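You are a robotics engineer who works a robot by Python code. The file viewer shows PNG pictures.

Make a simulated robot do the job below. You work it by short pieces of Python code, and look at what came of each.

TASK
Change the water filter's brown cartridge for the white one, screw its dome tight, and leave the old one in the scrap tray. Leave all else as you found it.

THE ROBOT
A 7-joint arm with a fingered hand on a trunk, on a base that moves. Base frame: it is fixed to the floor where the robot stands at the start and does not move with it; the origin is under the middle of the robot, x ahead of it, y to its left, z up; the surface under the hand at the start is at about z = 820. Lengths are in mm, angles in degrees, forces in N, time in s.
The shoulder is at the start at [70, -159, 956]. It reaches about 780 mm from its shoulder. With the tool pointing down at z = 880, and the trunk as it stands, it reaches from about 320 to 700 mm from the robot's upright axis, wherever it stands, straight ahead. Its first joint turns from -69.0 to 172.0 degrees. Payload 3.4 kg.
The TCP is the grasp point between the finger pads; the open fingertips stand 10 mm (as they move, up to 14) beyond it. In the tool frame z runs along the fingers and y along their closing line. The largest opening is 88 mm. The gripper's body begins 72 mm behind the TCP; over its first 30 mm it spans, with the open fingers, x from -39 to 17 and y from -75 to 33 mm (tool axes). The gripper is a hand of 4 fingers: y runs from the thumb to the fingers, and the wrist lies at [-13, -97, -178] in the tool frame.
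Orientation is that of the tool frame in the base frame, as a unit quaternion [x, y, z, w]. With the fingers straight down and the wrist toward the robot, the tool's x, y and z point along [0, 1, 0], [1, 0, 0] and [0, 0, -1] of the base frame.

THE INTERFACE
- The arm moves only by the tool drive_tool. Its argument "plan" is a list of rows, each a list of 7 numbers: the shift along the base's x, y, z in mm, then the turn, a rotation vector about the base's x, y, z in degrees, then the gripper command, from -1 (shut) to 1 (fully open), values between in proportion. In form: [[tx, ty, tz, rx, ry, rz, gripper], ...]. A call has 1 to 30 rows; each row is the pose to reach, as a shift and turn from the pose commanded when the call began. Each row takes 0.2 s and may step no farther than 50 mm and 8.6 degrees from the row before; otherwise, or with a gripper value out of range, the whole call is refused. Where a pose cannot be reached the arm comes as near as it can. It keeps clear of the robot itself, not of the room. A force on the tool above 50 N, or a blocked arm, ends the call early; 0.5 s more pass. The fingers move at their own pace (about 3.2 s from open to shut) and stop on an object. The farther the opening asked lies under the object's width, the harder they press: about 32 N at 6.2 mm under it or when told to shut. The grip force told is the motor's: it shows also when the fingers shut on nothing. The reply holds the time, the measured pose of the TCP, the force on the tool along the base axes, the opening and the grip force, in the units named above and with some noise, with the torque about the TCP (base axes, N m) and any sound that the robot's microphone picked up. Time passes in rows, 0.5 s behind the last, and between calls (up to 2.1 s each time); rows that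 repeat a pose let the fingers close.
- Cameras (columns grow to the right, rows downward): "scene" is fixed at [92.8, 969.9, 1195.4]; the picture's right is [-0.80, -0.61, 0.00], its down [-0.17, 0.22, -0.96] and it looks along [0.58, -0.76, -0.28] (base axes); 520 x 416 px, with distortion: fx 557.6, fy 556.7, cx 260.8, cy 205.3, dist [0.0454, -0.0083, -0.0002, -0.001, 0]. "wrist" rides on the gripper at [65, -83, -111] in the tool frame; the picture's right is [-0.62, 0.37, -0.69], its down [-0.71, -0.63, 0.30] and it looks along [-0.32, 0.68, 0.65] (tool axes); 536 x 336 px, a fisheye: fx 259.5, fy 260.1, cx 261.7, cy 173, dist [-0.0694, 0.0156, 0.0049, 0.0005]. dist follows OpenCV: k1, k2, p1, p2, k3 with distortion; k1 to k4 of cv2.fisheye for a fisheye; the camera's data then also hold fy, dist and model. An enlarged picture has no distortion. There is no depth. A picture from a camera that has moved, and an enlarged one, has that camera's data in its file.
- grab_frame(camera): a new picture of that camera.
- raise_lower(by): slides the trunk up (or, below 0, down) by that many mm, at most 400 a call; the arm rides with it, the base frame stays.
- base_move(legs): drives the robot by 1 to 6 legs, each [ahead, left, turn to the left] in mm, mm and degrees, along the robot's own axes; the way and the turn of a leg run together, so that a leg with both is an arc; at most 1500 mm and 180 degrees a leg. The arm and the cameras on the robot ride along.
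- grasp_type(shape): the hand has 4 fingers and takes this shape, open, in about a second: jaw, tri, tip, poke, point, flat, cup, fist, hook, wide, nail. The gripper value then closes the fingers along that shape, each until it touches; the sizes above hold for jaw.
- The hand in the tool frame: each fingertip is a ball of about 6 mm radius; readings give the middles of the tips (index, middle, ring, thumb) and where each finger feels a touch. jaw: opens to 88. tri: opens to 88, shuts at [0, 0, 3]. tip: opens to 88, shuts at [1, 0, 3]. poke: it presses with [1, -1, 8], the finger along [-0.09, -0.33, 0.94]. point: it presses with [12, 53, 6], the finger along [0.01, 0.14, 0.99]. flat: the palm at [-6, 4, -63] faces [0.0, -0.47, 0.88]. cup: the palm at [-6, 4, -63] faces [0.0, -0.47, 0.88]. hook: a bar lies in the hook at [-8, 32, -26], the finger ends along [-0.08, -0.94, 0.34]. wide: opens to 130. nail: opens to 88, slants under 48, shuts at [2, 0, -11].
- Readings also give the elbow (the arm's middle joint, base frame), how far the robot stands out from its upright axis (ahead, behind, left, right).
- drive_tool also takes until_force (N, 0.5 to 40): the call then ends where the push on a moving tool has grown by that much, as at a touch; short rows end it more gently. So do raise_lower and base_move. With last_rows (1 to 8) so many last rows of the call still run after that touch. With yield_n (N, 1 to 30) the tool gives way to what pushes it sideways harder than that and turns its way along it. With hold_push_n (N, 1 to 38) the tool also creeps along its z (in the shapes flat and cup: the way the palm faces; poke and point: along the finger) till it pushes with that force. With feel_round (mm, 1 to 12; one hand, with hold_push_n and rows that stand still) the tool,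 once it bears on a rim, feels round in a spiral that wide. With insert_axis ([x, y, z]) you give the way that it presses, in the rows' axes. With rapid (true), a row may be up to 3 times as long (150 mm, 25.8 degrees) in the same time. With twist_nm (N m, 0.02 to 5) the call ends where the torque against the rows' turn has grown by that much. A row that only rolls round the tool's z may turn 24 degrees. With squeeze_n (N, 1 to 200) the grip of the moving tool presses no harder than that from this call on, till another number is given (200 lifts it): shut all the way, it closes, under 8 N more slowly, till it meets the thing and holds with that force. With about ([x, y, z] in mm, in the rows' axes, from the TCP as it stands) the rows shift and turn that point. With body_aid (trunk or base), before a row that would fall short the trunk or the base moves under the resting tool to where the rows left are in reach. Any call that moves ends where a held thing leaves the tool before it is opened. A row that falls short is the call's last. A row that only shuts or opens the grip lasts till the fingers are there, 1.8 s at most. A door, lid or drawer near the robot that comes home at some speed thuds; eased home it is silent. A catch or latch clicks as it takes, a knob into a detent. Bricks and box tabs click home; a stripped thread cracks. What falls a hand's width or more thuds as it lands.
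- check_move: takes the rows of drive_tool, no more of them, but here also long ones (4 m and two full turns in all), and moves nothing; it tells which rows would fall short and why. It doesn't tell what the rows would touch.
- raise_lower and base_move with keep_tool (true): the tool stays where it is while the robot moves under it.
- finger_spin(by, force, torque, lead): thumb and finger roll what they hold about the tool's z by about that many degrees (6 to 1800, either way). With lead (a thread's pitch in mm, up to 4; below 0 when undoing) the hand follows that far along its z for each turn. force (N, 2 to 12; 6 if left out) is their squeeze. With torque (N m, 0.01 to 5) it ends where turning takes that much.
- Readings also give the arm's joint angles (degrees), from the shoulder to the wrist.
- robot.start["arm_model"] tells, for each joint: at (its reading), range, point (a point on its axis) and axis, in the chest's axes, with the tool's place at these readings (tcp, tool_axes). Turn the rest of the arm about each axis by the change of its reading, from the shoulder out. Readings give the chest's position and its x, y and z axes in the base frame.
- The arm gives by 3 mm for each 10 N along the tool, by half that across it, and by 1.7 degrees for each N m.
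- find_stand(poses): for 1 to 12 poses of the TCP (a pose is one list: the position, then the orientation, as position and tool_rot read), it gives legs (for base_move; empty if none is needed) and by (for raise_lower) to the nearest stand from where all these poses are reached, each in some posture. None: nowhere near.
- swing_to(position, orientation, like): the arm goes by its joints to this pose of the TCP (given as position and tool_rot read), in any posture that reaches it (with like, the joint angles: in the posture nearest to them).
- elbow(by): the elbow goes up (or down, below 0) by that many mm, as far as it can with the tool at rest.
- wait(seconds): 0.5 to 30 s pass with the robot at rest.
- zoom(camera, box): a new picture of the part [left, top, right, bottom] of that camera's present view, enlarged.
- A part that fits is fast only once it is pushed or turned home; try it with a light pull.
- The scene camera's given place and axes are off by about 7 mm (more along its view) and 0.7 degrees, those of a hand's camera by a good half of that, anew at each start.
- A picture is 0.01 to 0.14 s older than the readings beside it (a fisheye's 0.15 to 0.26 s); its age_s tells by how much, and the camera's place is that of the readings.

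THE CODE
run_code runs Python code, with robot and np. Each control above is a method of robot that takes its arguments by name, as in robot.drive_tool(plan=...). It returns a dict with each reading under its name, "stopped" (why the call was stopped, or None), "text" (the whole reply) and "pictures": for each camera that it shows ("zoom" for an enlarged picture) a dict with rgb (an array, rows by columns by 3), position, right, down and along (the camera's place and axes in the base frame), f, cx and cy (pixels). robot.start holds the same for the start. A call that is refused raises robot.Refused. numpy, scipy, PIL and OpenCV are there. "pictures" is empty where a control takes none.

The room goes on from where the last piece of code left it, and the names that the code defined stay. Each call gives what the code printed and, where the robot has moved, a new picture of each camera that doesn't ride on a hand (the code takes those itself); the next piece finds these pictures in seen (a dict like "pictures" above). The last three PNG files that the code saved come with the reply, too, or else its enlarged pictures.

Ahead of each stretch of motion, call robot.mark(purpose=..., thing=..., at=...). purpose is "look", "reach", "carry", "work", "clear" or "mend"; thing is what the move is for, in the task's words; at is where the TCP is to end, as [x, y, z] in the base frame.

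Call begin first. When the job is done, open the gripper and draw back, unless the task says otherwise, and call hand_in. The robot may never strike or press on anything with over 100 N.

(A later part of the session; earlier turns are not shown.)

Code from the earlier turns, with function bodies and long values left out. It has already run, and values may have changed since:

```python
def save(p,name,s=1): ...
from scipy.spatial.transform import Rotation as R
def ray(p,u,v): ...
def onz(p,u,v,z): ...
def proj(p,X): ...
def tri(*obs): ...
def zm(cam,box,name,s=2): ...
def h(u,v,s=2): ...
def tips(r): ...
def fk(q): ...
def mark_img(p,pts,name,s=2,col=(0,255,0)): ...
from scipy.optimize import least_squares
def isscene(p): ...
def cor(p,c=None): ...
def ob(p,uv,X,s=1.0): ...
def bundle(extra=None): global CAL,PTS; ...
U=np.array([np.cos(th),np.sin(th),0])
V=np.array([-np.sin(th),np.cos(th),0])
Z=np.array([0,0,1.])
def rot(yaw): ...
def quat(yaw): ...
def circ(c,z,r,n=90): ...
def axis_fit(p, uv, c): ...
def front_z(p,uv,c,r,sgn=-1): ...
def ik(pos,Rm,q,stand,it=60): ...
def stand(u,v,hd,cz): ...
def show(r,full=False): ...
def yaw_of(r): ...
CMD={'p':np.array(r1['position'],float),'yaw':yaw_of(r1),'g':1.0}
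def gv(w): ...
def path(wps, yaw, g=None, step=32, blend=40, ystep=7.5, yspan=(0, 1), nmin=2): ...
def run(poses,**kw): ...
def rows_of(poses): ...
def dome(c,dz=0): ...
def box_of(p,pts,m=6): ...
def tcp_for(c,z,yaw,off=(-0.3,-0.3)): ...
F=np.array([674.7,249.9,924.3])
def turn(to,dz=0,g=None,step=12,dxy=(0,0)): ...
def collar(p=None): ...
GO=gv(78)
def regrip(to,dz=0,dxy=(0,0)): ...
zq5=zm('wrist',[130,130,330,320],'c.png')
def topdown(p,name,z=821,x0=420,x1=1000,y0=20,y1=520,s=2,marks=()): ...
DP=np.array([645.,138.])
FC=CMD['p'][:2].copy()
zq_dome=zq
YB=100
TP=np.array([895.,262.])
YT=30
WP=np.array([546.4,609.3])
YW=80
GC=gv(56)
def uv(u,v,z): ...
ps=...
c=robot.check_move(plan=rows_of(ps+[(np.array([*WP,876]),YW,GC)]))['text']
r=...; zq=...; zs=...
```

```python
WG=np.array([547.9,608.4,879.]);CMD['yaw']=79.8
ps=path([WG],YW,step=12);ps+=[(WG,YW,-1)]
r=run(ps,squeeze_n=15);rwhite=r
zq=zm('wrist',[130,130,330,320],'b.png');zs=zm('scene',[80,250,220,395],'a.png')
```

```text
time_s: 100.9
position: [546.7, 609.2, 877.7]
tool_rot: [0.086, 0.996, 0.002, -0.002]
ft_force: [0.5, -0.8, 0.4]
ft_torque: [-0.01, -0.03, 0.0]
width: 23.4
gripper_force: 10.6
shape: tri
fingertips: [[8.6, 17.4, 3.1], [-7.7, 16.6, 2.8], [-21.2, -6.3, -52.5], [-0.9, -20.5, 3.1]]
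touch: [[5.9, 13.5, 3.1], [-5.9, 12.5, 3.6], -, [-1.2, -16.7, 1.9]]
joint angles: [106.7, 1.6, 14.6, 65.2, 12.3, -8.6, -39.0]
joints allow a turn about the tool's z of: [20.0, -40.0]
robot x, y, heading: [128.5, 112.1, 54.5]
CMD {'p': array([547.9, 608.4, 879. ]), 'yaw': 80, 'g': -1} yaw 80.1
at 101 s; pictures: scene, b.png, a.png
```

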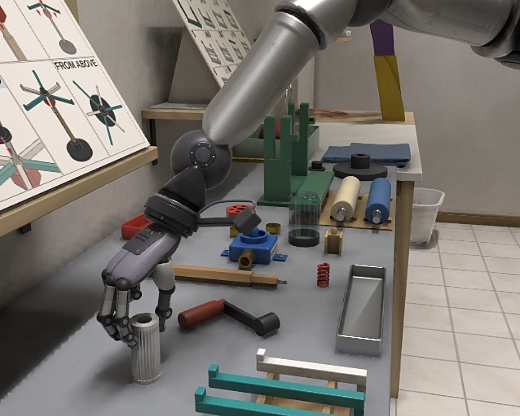

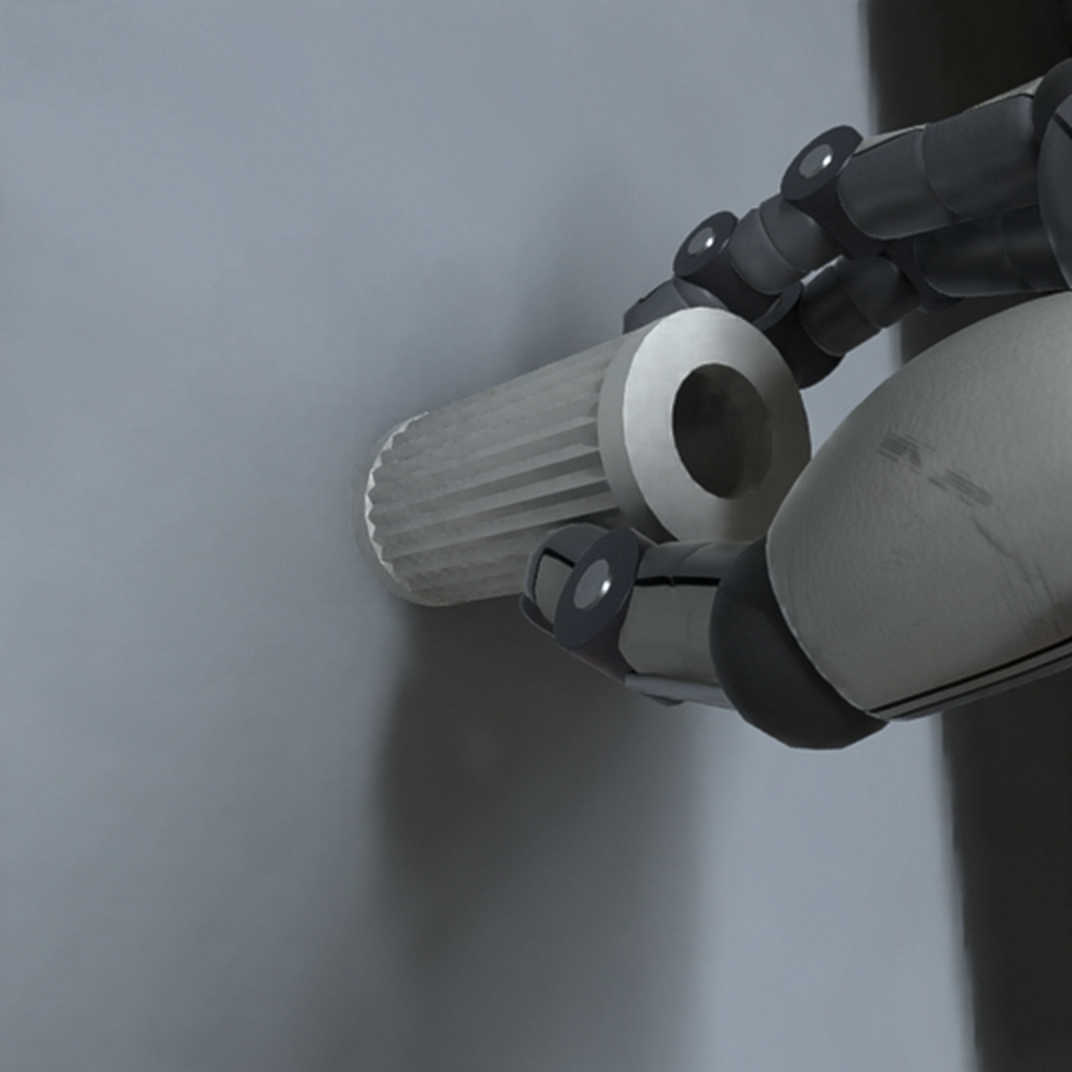

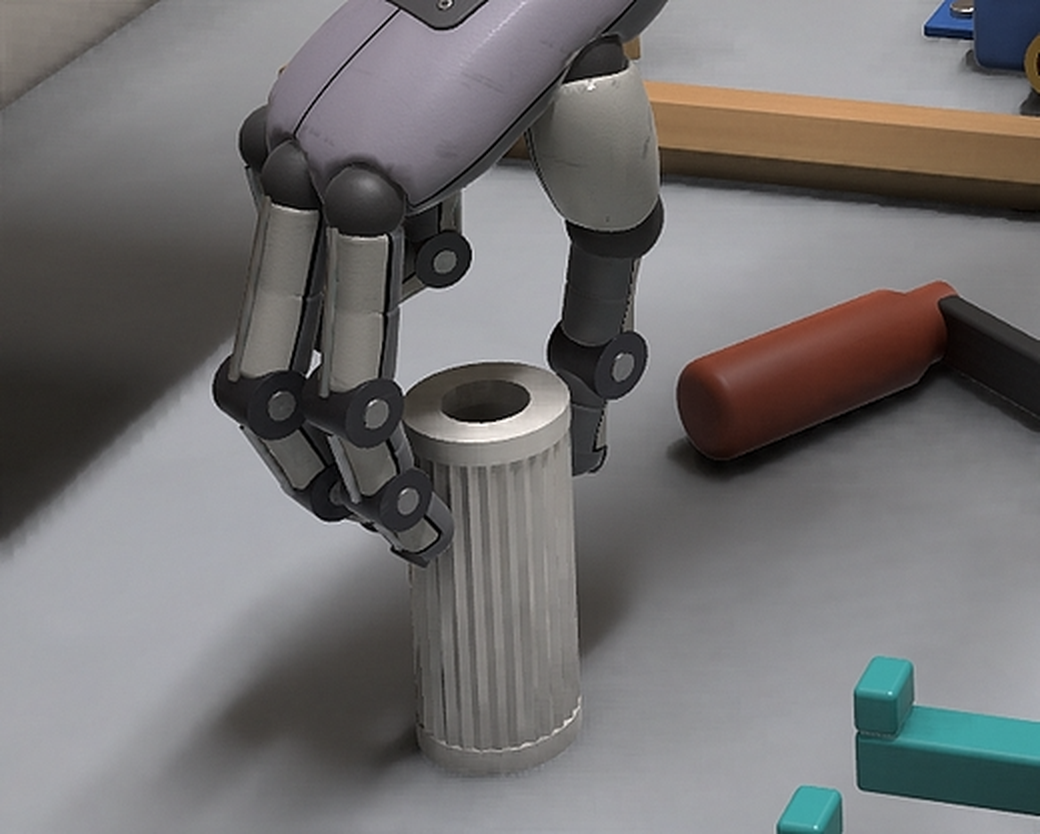

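```python
robot.mark(purpose='carry',thing="white cartridge",at=[*FC,910])
ps=path([[*WG[:2],925],uv(720,250,942),[*FC,966],[*FC,942]],YW,step=40,blend=[22,40,30])
c=robot.check_move(plan=rows_of(ps))['text'];print(len(ps),c)
if c.startswith('every'):
    r=run(ps)
    zq=zm('wrist',[150,170,290,300],'b.png');zs=zm('scene',[210,180,300,262],'a.png')
```

```text
13 every row is in reach
fingertips at the last pose, as now bent (base frame): [[668.0, 270.0, 938.0], [684.0, 267.0, 938.0], [693.0, 243.0, 993.0], [670.0, 231.0, 938.0]]
time_s: 104.1
position: [672.8, 251.7, 941.3]
tool_rot: [0.086, 0.996, 0.001, -0.001]
ft_force: [-0.1, 0.2, -0.8]
ft_torque: [-0.03, 0.02, -0.02]
width: 22.0
gripper_force: 10.6
shape: tri
fingertips: [[8.6, 17.4, 3.1], [-6.5, 15.9, 3.2], [-20.6, -4.1, -55.8], [-0.9, -20.5, 3.1]]
touch: [[6.3, 13.7, 4.3], [-5.0, 13.3, 2.3], -, [-0.2, -16.9, 3.2]]
joint angles: [164.5, 57.0, -25.4, 109.2, -6.3, -15.0, -73.9]
joints allow a turn about the tool's z of: [360.0, -160.0]
robot x, y, heading: [128.5, 112.1, 54.5]
CMD {'p': array([674.4, 251.3, 942. ]), 'yaw': np.float64(80.0), 'g': -1} yaw 80.1
at 104 s; pictures: scene, b.png, a.png
```

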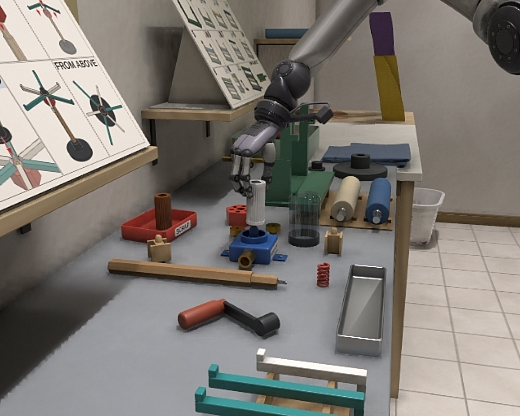

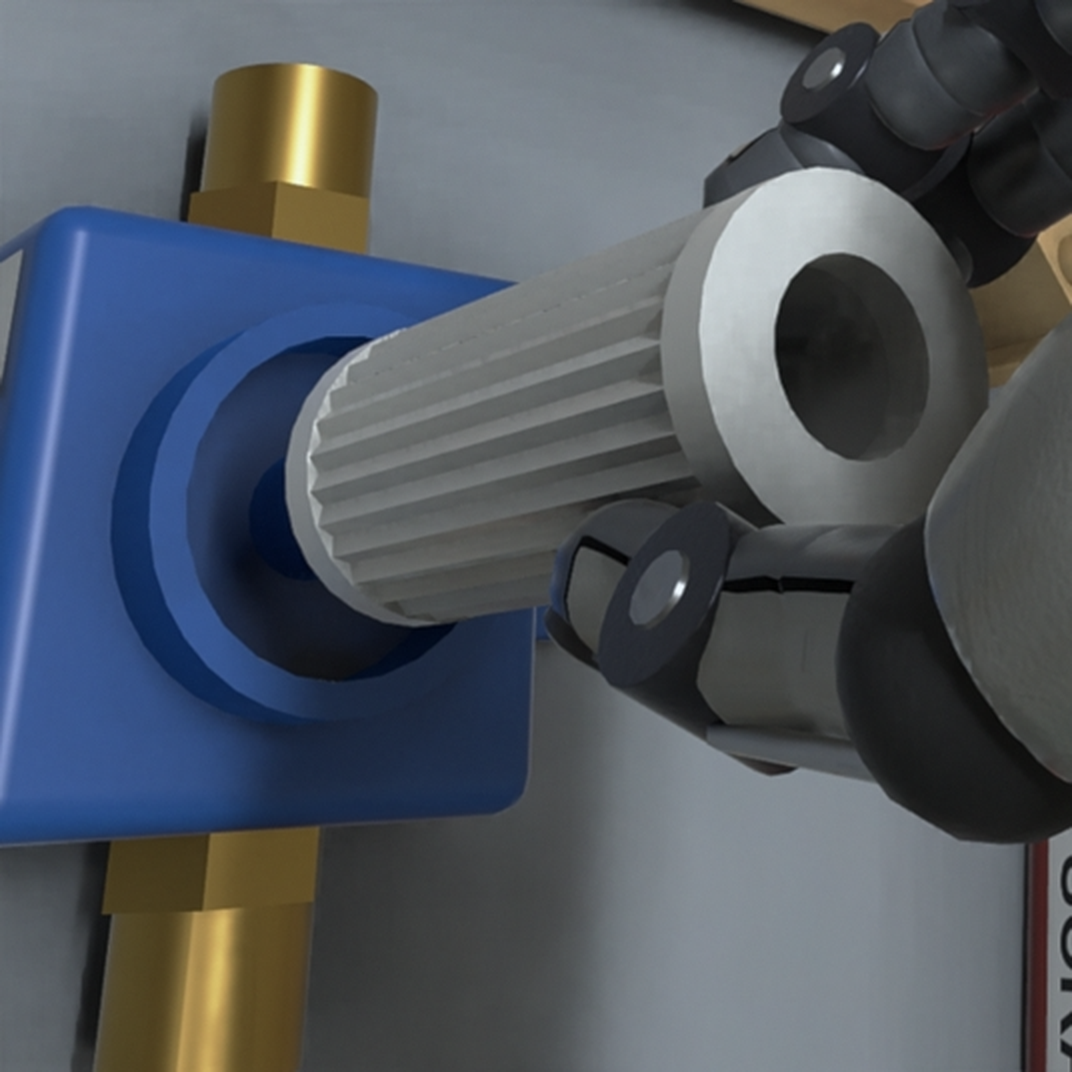

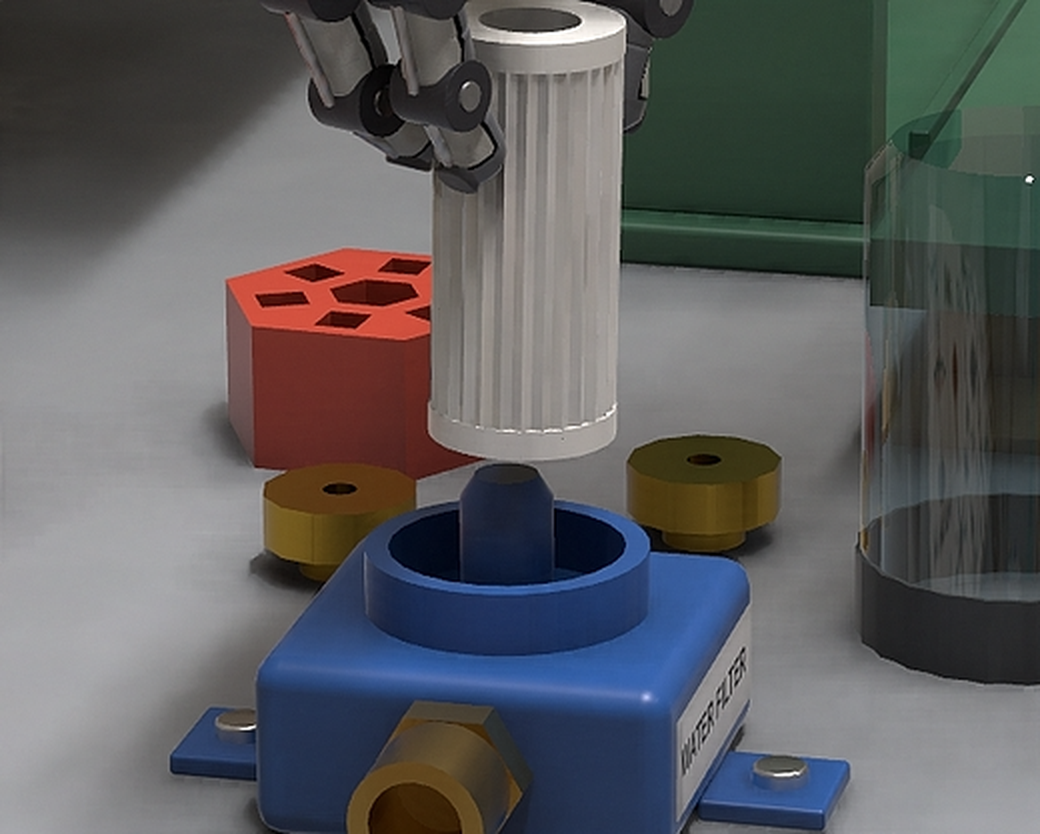

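```python
def fitc(p,uvs,z,r=None):
    P=np.array([onz(cor(p),*h(*q),z)[:2] for q in uvs])
    f=(lambda x:np.linalg.norm(P-x[:2],axis=1)-(r if r else x[2]))
    s=least_squares(f,[*F[:2],r or 20]);return np.round(s.x,2).tolist(),np.round(s.fun,1).tolist()
print('scene: bottom',axis_fit(zs,(523,431),F),'top',axis_fit(zs,(530,19),F),'spigot',axis_fit(zs,(507,473),F),'neck',axis_fit(zs,(507,545),F))
print('neck in',fitc(zq,[(187,510),(205,425),(290,350),(215,605),(265,660),(335,680),(400,668)],864.1))
print('neck out',fitc(zq,[(150,510),(175,410),(270,318),(180,620),(250,698),(330,720)],864.1))
print('cart bottom',fitc(zq,[(286,480),(300,415),(335,365),(300,545),(340,598),(400,624)],884.2,16))
print('cart top',fitc(zq,[(776,345),(835,253),(928,360),(865,461),(800,425),(900,290)],954.8))
print('tri top',tri((cor(zs),*h(530,19)),(cor(zq),*h(852,355))))
```

```text
scene: bottom (3.1, 883.8) top (4.7, 956.3) spigot (0.4, 876.2) neck (0.3, 863.2)
neck in ([674.04, 250.7, 20.09], [0.0, 0.4, -0.2, -0.3, 0.0, -0.1, 0.1])
neck out ([674.29, 251.0, 24.49], [0.1, 0.1, -0.1, -0.3, 0.1, 0.0])
cart bottom ([671.82, 250.07, 16.0], [0.1, -0.1, -0.1, 0.0, 0.0, -0.1])
cart top ([671.32, 249.97, 8.81], [-0.1, -0.0, 0.1, -0.2, 0.2, -0.1])
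tri top (array([669.7, 248.6, 956.8]), [np.float64(0.10308079171221571), np.float64(0.10308079171222254)])
at 104 s; pictures: none, as the robot has not moved
```

```python
c=FC+[2.8,1.4]
r=run([(np.array([*c,z]),YW,-1) for z in (939,935,931,927,923,919,915,912,910,908,906,904)],until_force=6)
zq=zm('wrist',[150,170,290,300],'b.png');zs=zm('scene',[205,180,305,275],'a.png')
```

```text
time_s: 107.2
position: [676.0, 253.6, 910.0]
tool_rot: [0.085, 0.996, 0.0, 0.0]
ft_force: [-1.3, 0.5, 1.5]
ft_torque: [0.0, 0.01, 0.03]
width: 23.5
gripper_force: 15.5
shape: tri
fingertips: [[7.5, 17.4, 3.3], [-8.3, 15.2, 2.7], [-20.6, -4.1, -55.8], [-0.4, -20.1, 2.3]]
touch: [[5.8, 14.5, 3.2], [-5.7, 12.9, 3.3], -, [-0.1, -15.8, 2.2]]
joint angles: [156.9, 61.6, -20.4, 105.9, -8.2, -12.9, -75.1]
joints allow a turn about the tool's z of: [360.0, -150.0]
robot x, y, heading: [128.5, 112.1, 54.5]
stopped in row 12: the force on the tool changed by as much as was asked; the commanded pose now lies on the row's line, as far along as the tool got
CMD {'p': array([676. , 253.6, 910. ]), 'yaw': np.float64(80.24423827907641), 'g': -1} yaw 80.2
at 107 s; pictures: scene, b.png, a.png
```

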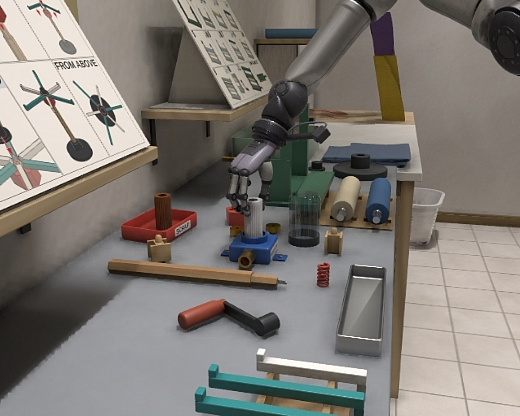

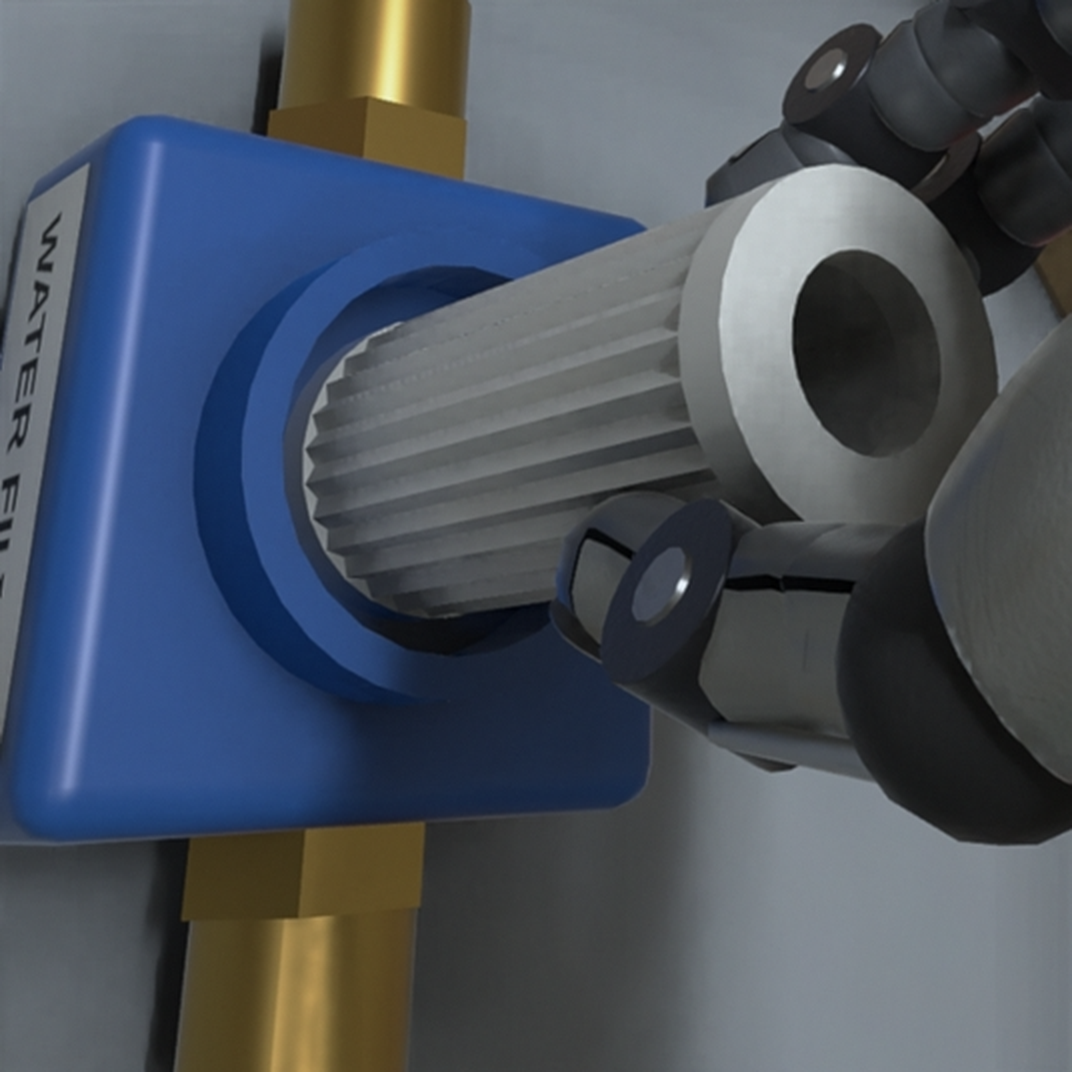

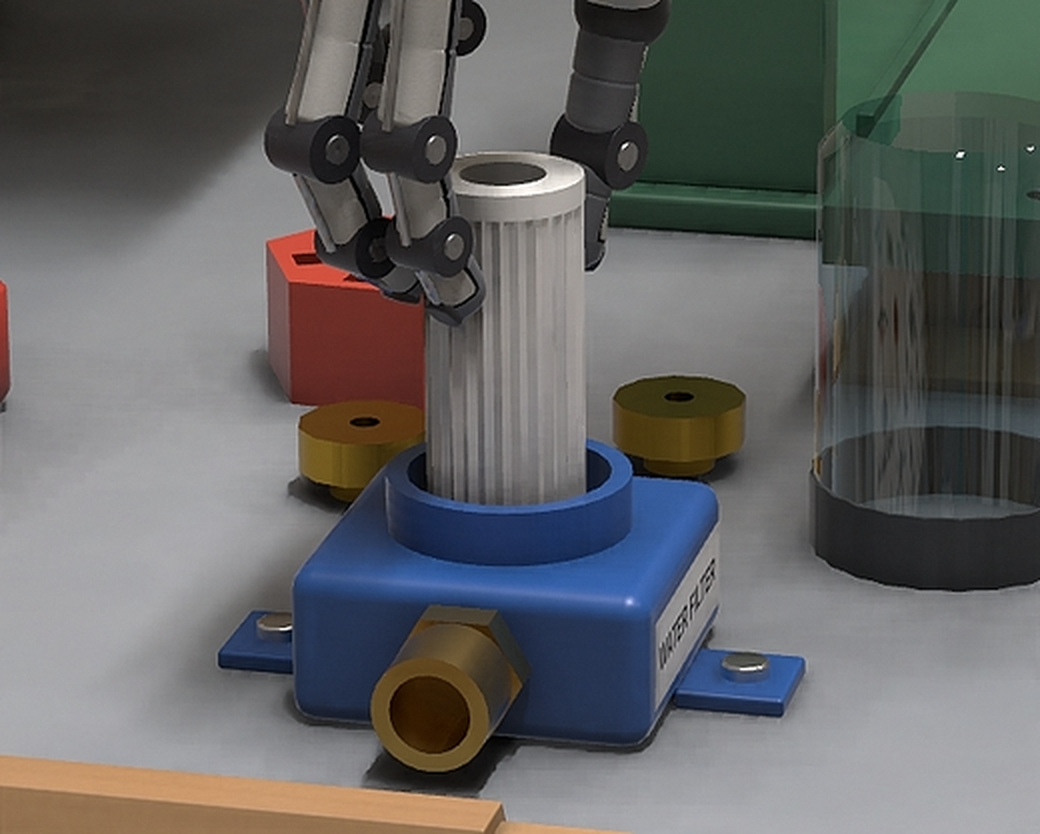

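```python
CMD.update(p=np.array([*c,911.]),yaw=YW)
print('dome from wrist',fitc(zq_dome,[(204,530),(222,445),(270,390),(215,600),(250,645),(300,683)],821.5,30.3),'scene',axis_fit(zs,(811,535),DP))
YD=195
ps=path([[*c,962],[*DP,962],[*DP,901.5]],YD,g=GO,step=24,blend=[18,26],yspan=(0.08,0.85),ystep=8.4)
ps+=[(ps[-1][0],YD,-1)]
ck=robot.check_move(plan=rows_of(ps))['text'];print(len(ps),ck)
if ck.startswith('every'):
    robot.mark(purpose='clear',thing="white cartridge",at=[*c,950])
    r=run([(CMD['p'].copy(),YW,GC)])
    robot.mark(purpose='reach',thing="water filter's dome",at=[*DP,901])
    r=run(ps,squeeze_n=200)
    zq=zm('wrist',[130,130,330,320],'b.png');zs=zm('scene',[215,160,355,275],'a.png')
```

```text
dome from wrist ([685.78, 110.48, 30.3], [-10.1, -1.8, 10.5, -7.4, 0.8, 11.4]) scene (-27.7, 822.4)
21 every row is in reach
fingertips at the last pose, as now bent (base frame): [[629.0, 128.0, 896.0], [626.0, 142.0, 896.0], [642.0, 160.0, 954.0], [663.0, 144.0, 897.0]]
time_s: 109.5
position: [676.3, 254.0, 906.7]
tool_rot: [0.087, 0.996, -0.001, -0.001]
ft_force: [0.3, -0.1, 0.7]
mean force: [-0.21, 0.25, 0.2]
ft_torque: [0.02, -0.03, 0.05]
width: 55.3
gripper_force: 0.1
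shape: tri
fingertips: [[8.0, 34.0, 3.2], [-6.9, 33.8, 2.9], [-20.7, -5.4, -45.7], [-0.5, -34.6, 2.0]]
joint angles: [156.3, 61.6, -19.9, 105.9, -8.2, -12.6, -75.0]
joints allow a turn about the tool's z of: [360.0, -150.0]
robot x, y, heading: [128.5, 112.1, 54.5]
CMD {'p': array([677.2, 252.7, 911. ]), 'yaw': 80, 'g': 0.2727272727272727} yaw 80.0
time_s: 115.8
position: [644.5, 139.1, 898.5]
tool_rot: [0.794, -0.609, -0.002, -0.001]
ft_force: [-1.1, 0.3, 0.1]
ft_torque: [0.0, 0.01, 0.04]
width: 41.0
gripper_force: 31.8
shape: tri
fingertips: [[7.2, 32.4, 3.5], [-6.4, 31.1, 3.3], [-21.3, -5.9, -50.9], [-1.3, -30.2, 2.3]]
touch: [[7.9, 29.0, 3.0], [-6.5, 29.4, 2.6], -, [-1.0, -27.4, 2.8]]
joint angles: [135.6, 65.0, 1.9, 86.4, -41.7, -80.9, -153.4]
joints allow a turn about the tool's z of: [120.0, -40.0]
robot x, y, heading: [128.5, 112.1, 54.5]
CMD {'p': array([645. , 138. , 901.5]), 'yaw': 195, 'g': -1} yaw -165.0
at 116 s; pictures: scene, b.png, a.png
```

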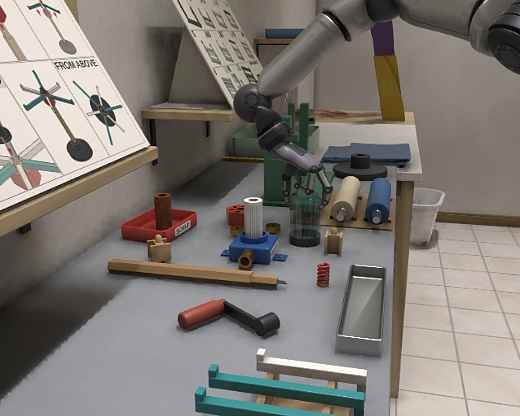

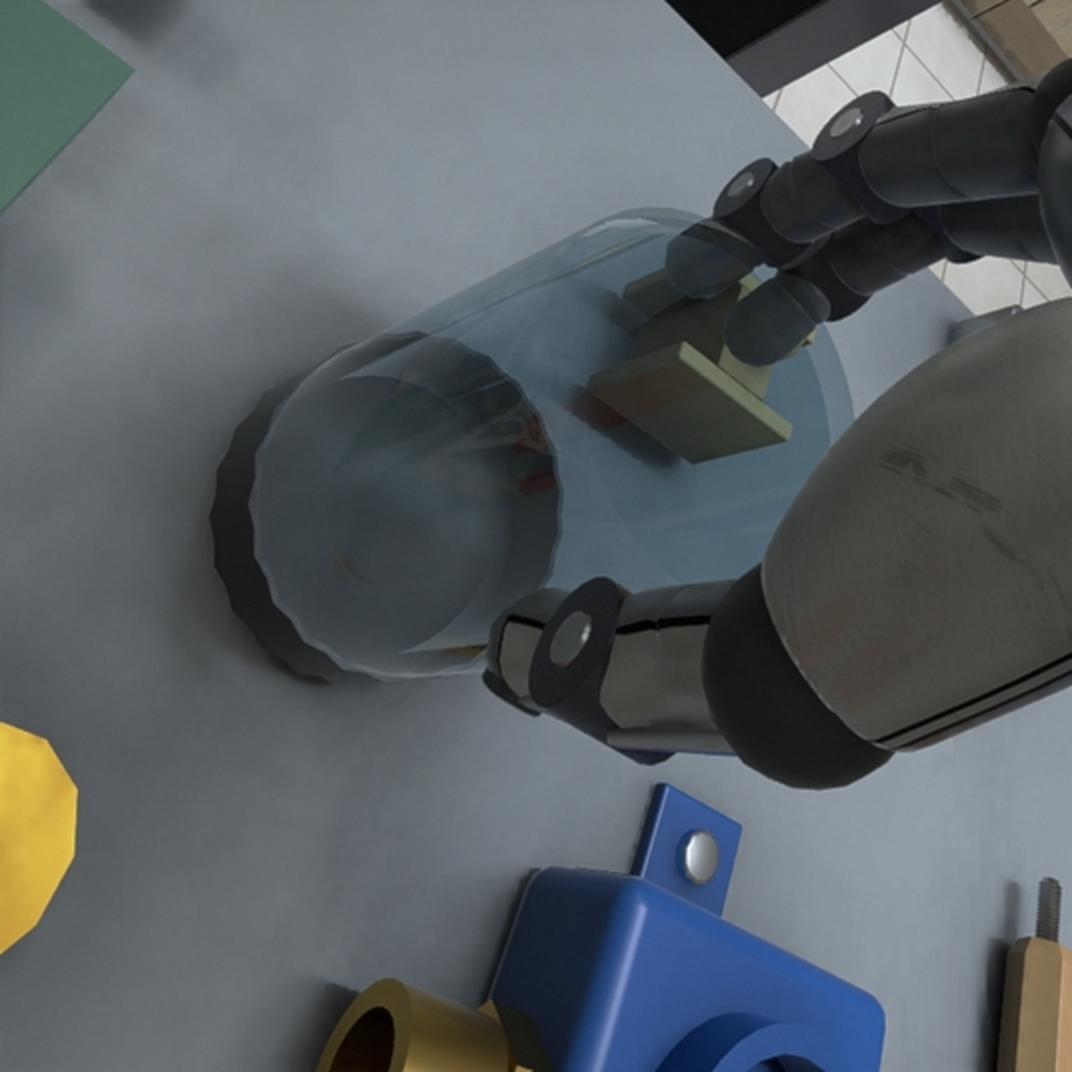

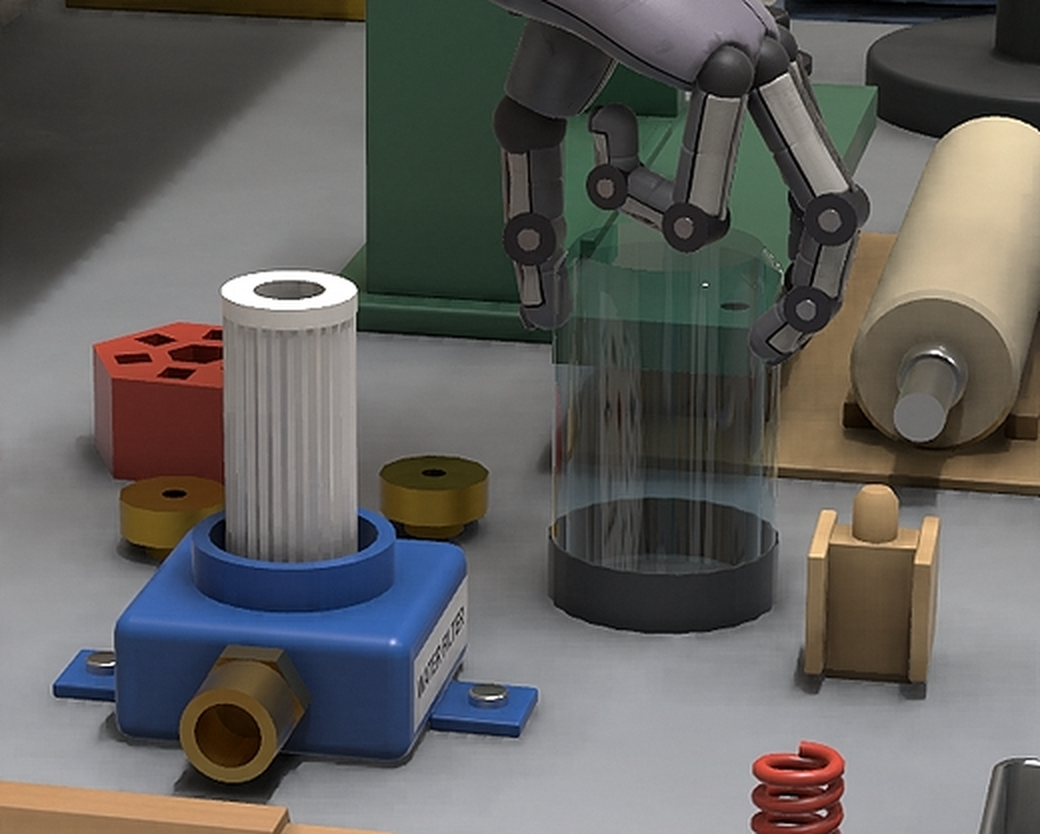

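```python
robot.mark(purpose='carry',thing="water filter's dome",at=[*FC,938])
ps=path([[*DP,1043],[*FC,1043],[*FC,949]],205,step=24,blend=[55,26],yspan=(0.15,0.65))
ck=robot.check_move(plan=rows_of(ps))['text'];print(len(ps),ck)
if ck.startswith('every'):
    r=run(ps)
    zq=zm('wrist',[130,130,330,320],'b.png');zs=zm('scene',[205,170,305,265],'a.png')
```

```text
16 every row is in reach
fingertips at the last pose, as now bent (base frame): [[648.0, 231.0, 943.0], [642.0, 245.0, 943.0], [670.0, 274.0, 997.0], [700.0, 266.0, 943.0]]
time_s: 119.7
position: [674.3, 252.7, 945.0]
tool_rot: [0.843, -0.537, 0.0, 0.0]
ft_force: [0.9, -0.1, -0.4]
ft_torque: [0.01, 0.0, -0.01]
width: 40.8
gripper_force: 32.1
shape: tri
fingertips: [[7.2, 32.4, 3.5], [-6.4, 31.1, 3.3], [-21.7, -3.9, -55.9], [-0.5, -29.6, 2.0]]
touch: [[7.2, 29.7, 3.8], [-6.3, 28.9, 2.7], -, [0.4, -27.2, 1.9]]
joint angles: [118.1, 43.9, 16.9, 66.3, -29.2, -91.1, -160.7]
joints allow a turn about the tool's z of: [360.0, -30.0]
robot x, y, heading: [128.5, 112.1, 54.5]
CMD {'p': array([674.4, 251.3, 949. ]), 'yaw': np.float64(205.0), 'g': -1} yaw -155.0
at 120 s; pictures: scene, b.png, a.png
```

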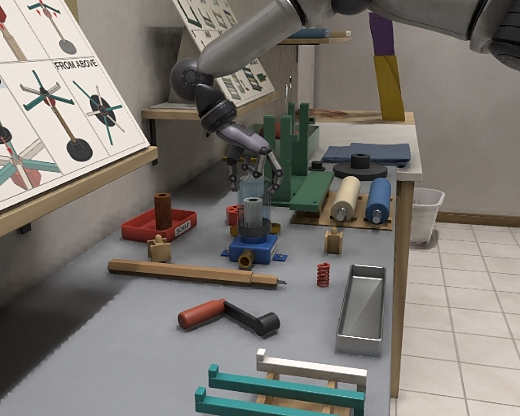

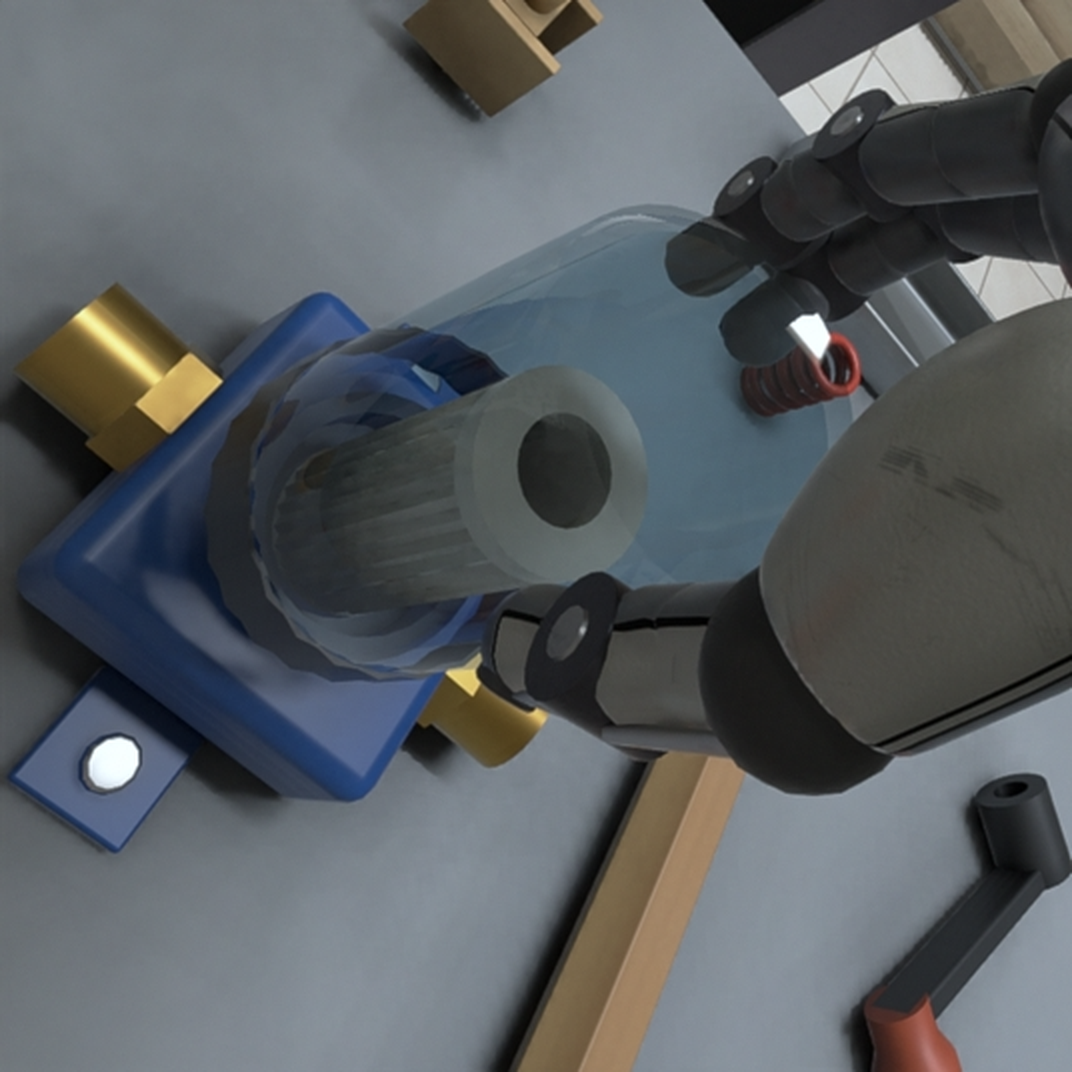

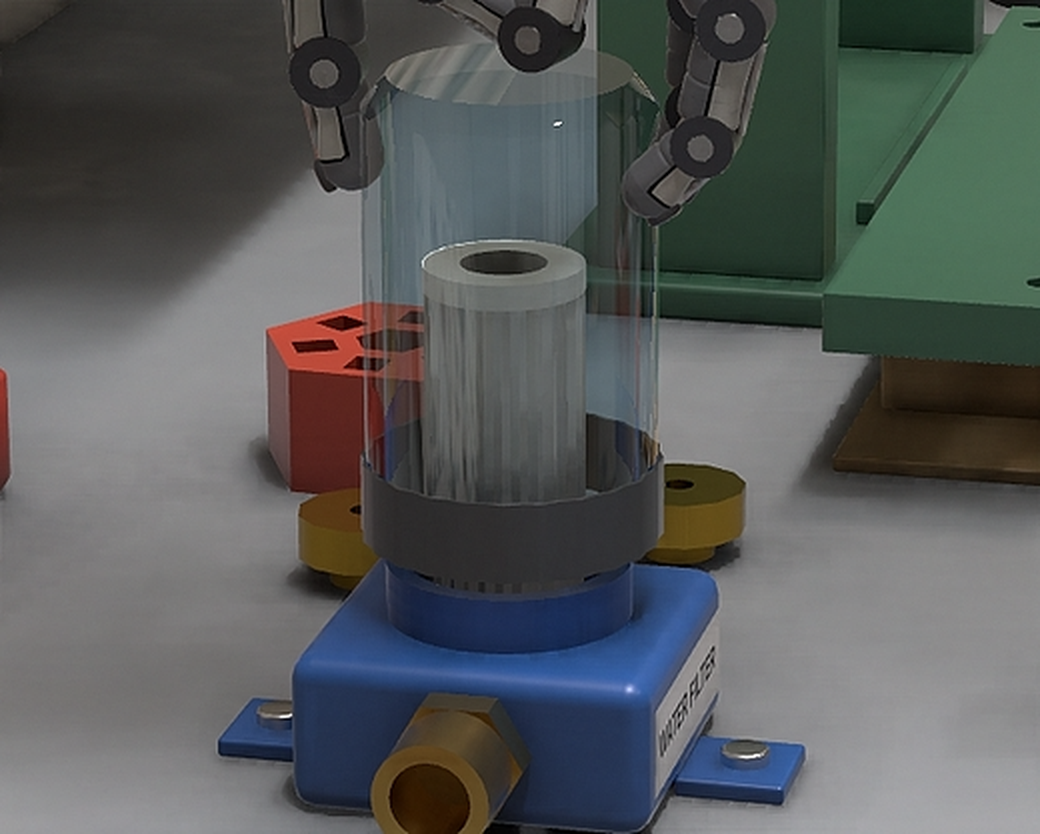

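```python
print('scene',axis_fit(zs,(361,537),F),axis_fit(zs,(664,535),F),'top',axis_fit(zs,(510,74),F))
print('collar',fitc(zq,[(207,505),(215,455),(243,408),(209,558),(233,612),(272,656),(322,680)],868.8,30.3))
print('axis by screw',onz(cor(zq),*h(113,763),826.4)-[44.2,19.65,0])
print('earlier, on thread: collar',fitc(zq5,[(212,520),(222,460),(250,412),(216,575),(238,620),(275,662),(325,686)],858.8,30.3),onz(cor(zq5),*h(318,793),826.4)+[44.2,19.65,0])
```

```text
scene (-29.1, 868.2) (31.0, 868.2) top (1.0, 962.3)
collar ([674.21, 249.24, 30.3], [-0.1, 0.2, -0.2, 0.2, -0.1, 0.0, -0.1])
axis by screw [672.7 251.9 826.4]
earlier, on thread: collar ([672.66, 251.44, 30.3], [-0.2, 0.1, -0.1, 0.2, -0.1, 0.0, -0.1]) [672.4 251.9 826.4]
at 120 s; pictures: none, as the robot has not moved
```

```python
c=FC+[-1.0,2.2]
r=run([(np.array([*c,z]),205,-1) for z in (947.5,945.5,943.5,941.5,940,938.5,937,935.5,934)],until_force=5)
zq=zm('wrist',[130,130,330,320],'b.png');zs=zm('scene',[205,180,305,275],'a.png')
```

```text
time_s: 121.7
position: [672.3, 254.4, 938.2]
tool_rot: [0.843, -0.537, 0.0, 0.0]
ft_force: [-1.4, 1.7, 0.8]
ft_torque: [0.02, 0.0, -0.02]
width: 40.7
gripper_force: 32.0
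shape: tri
fingertips: [[7.5, 31.2, 2.8], [-7.7, 29.4, 2.6], [-21.7, -3.9, -55.9], [1.9, -31.0, 1.3]]
touch: [[7.6, 28.9, 2.9], [-6.0, 27.9, 3.2], -, [2.4, -27.8, 1.5]]
joint angles: [116.6, 43.5, 17.3, 65.9, -28.9, -90.2, -160.8]
joints allow a turn about the tool's z of: [360.0, -30.0]
robot x, y, heading: [128.5, 112.1, 54.5]
stopped in row 8: the force on the tool changed by as much as was asked; the commanded pose now lies on the row's line, as far along as the tool got
CMD {'p': array([672.3, 254.4, 938.2]), 'yaw': np.float64(205.00485687735946), 'g': -1} yaw -155.0
at 122 s; pictures: scene, b.png, a.png
```

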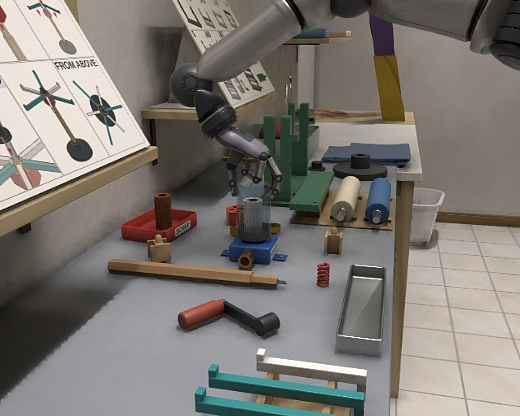

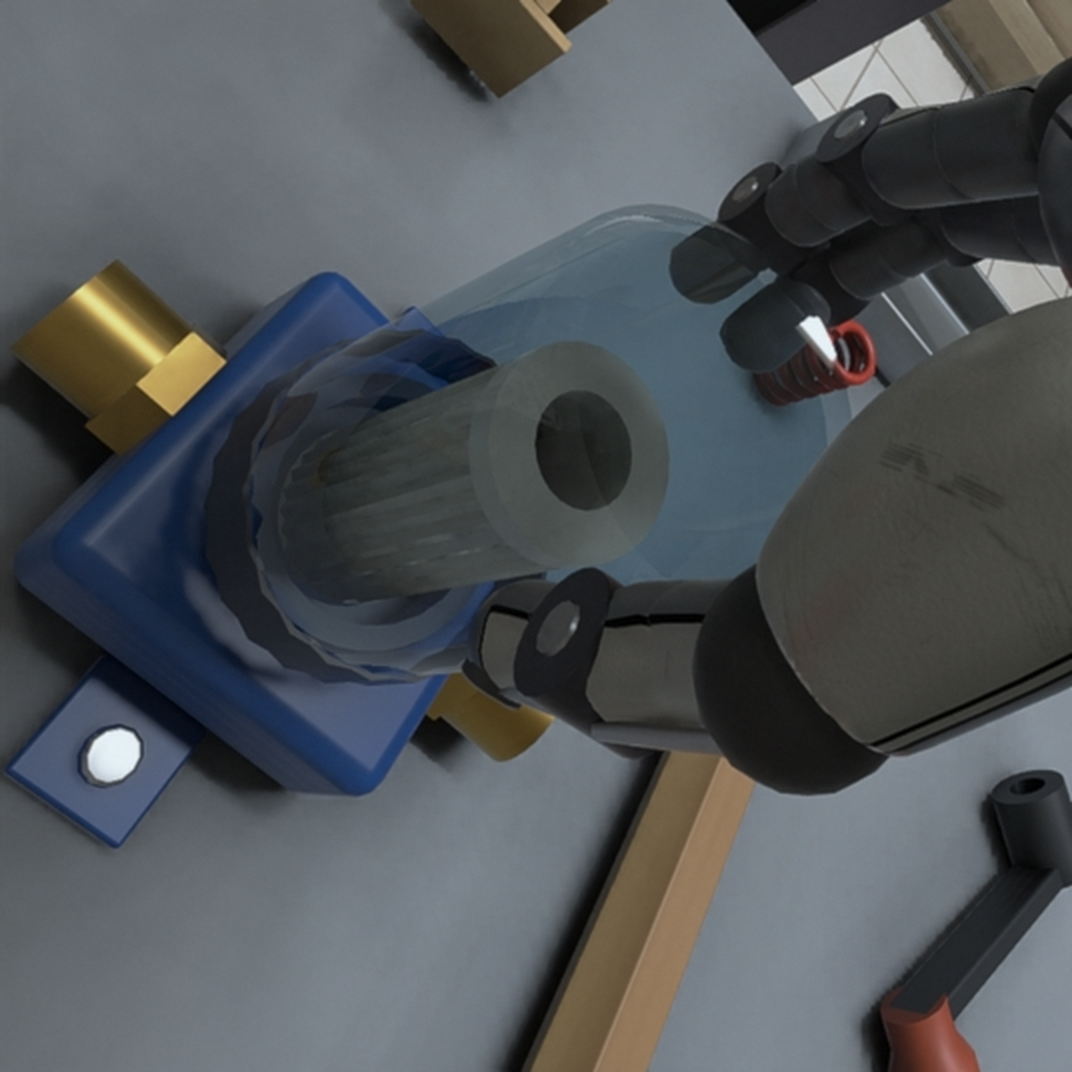

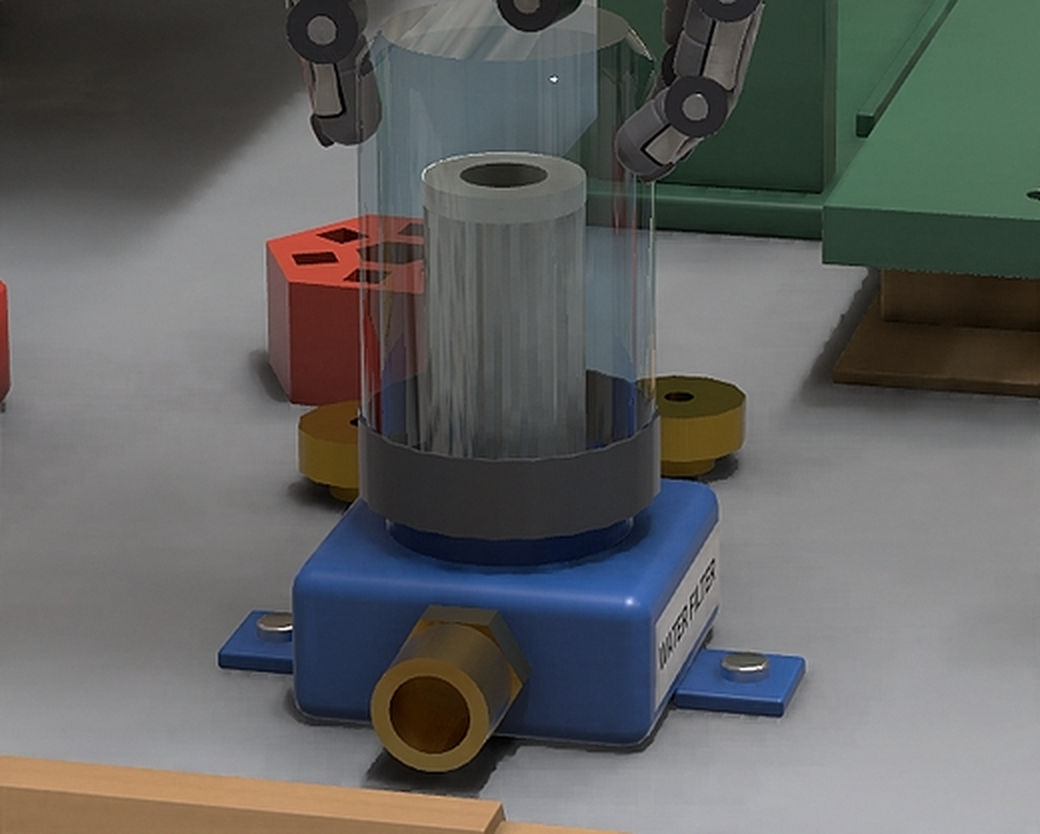

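```python
CMD.update(p=np.array([*c,938.8]),yaw=205)
robot.mark(purpose='work',thing="water filter's dome",at=[*FC,930])
off=np.array([-0.7,1.7,0]);ax=CMD['p']-off
ps=[]
for p,y,g in turn(-20,0,step=8.5):
    d=205-y
    ps.append((ax+R.from_euler('z',-d,degrees=True).apply(off)+[0,0,-min(1.8,d/10)-2.65*d/360],y,g))
ck=robot.check_move(plan=rows_of(ps))['text'];print(len(ps),ck)
if ck.startswith('every'):
    r=run(ps,twist_nm=0.4)
    zq=zm('wrist',[130,130,330,320],'b.png');zs=zm('scene',[205,180,305,275],'a.png')
```

```text
28 every row is in reach
fingertips at the last pose, as now bent (base frame): [[705.0, 247.0, 931.0], [698.0, 233.0, 931.0], [661.0, 233.0, 989.0], [644.0, 263.0, 932.0]]
time_s: 127.8
position: [672.1, 249.7, 935.8]
tool_rot: [0.82, 0.572, 0.001, -0.001]
ft_force: [0.7, -0.6, 4.1]
ft_torque: [-0.01, -0.03, 0.02]
width: 40.6
gripper_force: 31.7
shape: tri
fingertips: [[7.5, 31.2, 2.8], [-7.9, 31.1, 3.0], [-21.7, -3.9, -55.9], [1.1, -31.0, 1.8]]
touch: [[7.1, 29.0, 2.6], [-5.7, 27.9, 2.8], -, [1.4, -28.8, 2.4]]
joint angles: [142.1, 32.0, -4.2, 118.0, 75.2, 48.6, -38.2]
joints allow a turn about the tool's z of: [300.0, -250.0]
robot x, y, heading: [128.5, 112.1, 54.5]
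CMD {'p': array([673.4, 250.1, 935.3]), 'yaw': np.float64(-20.0), 'g': -1} yaw -20.2
at 128 s; pictures: scene, b.png, a.png
```

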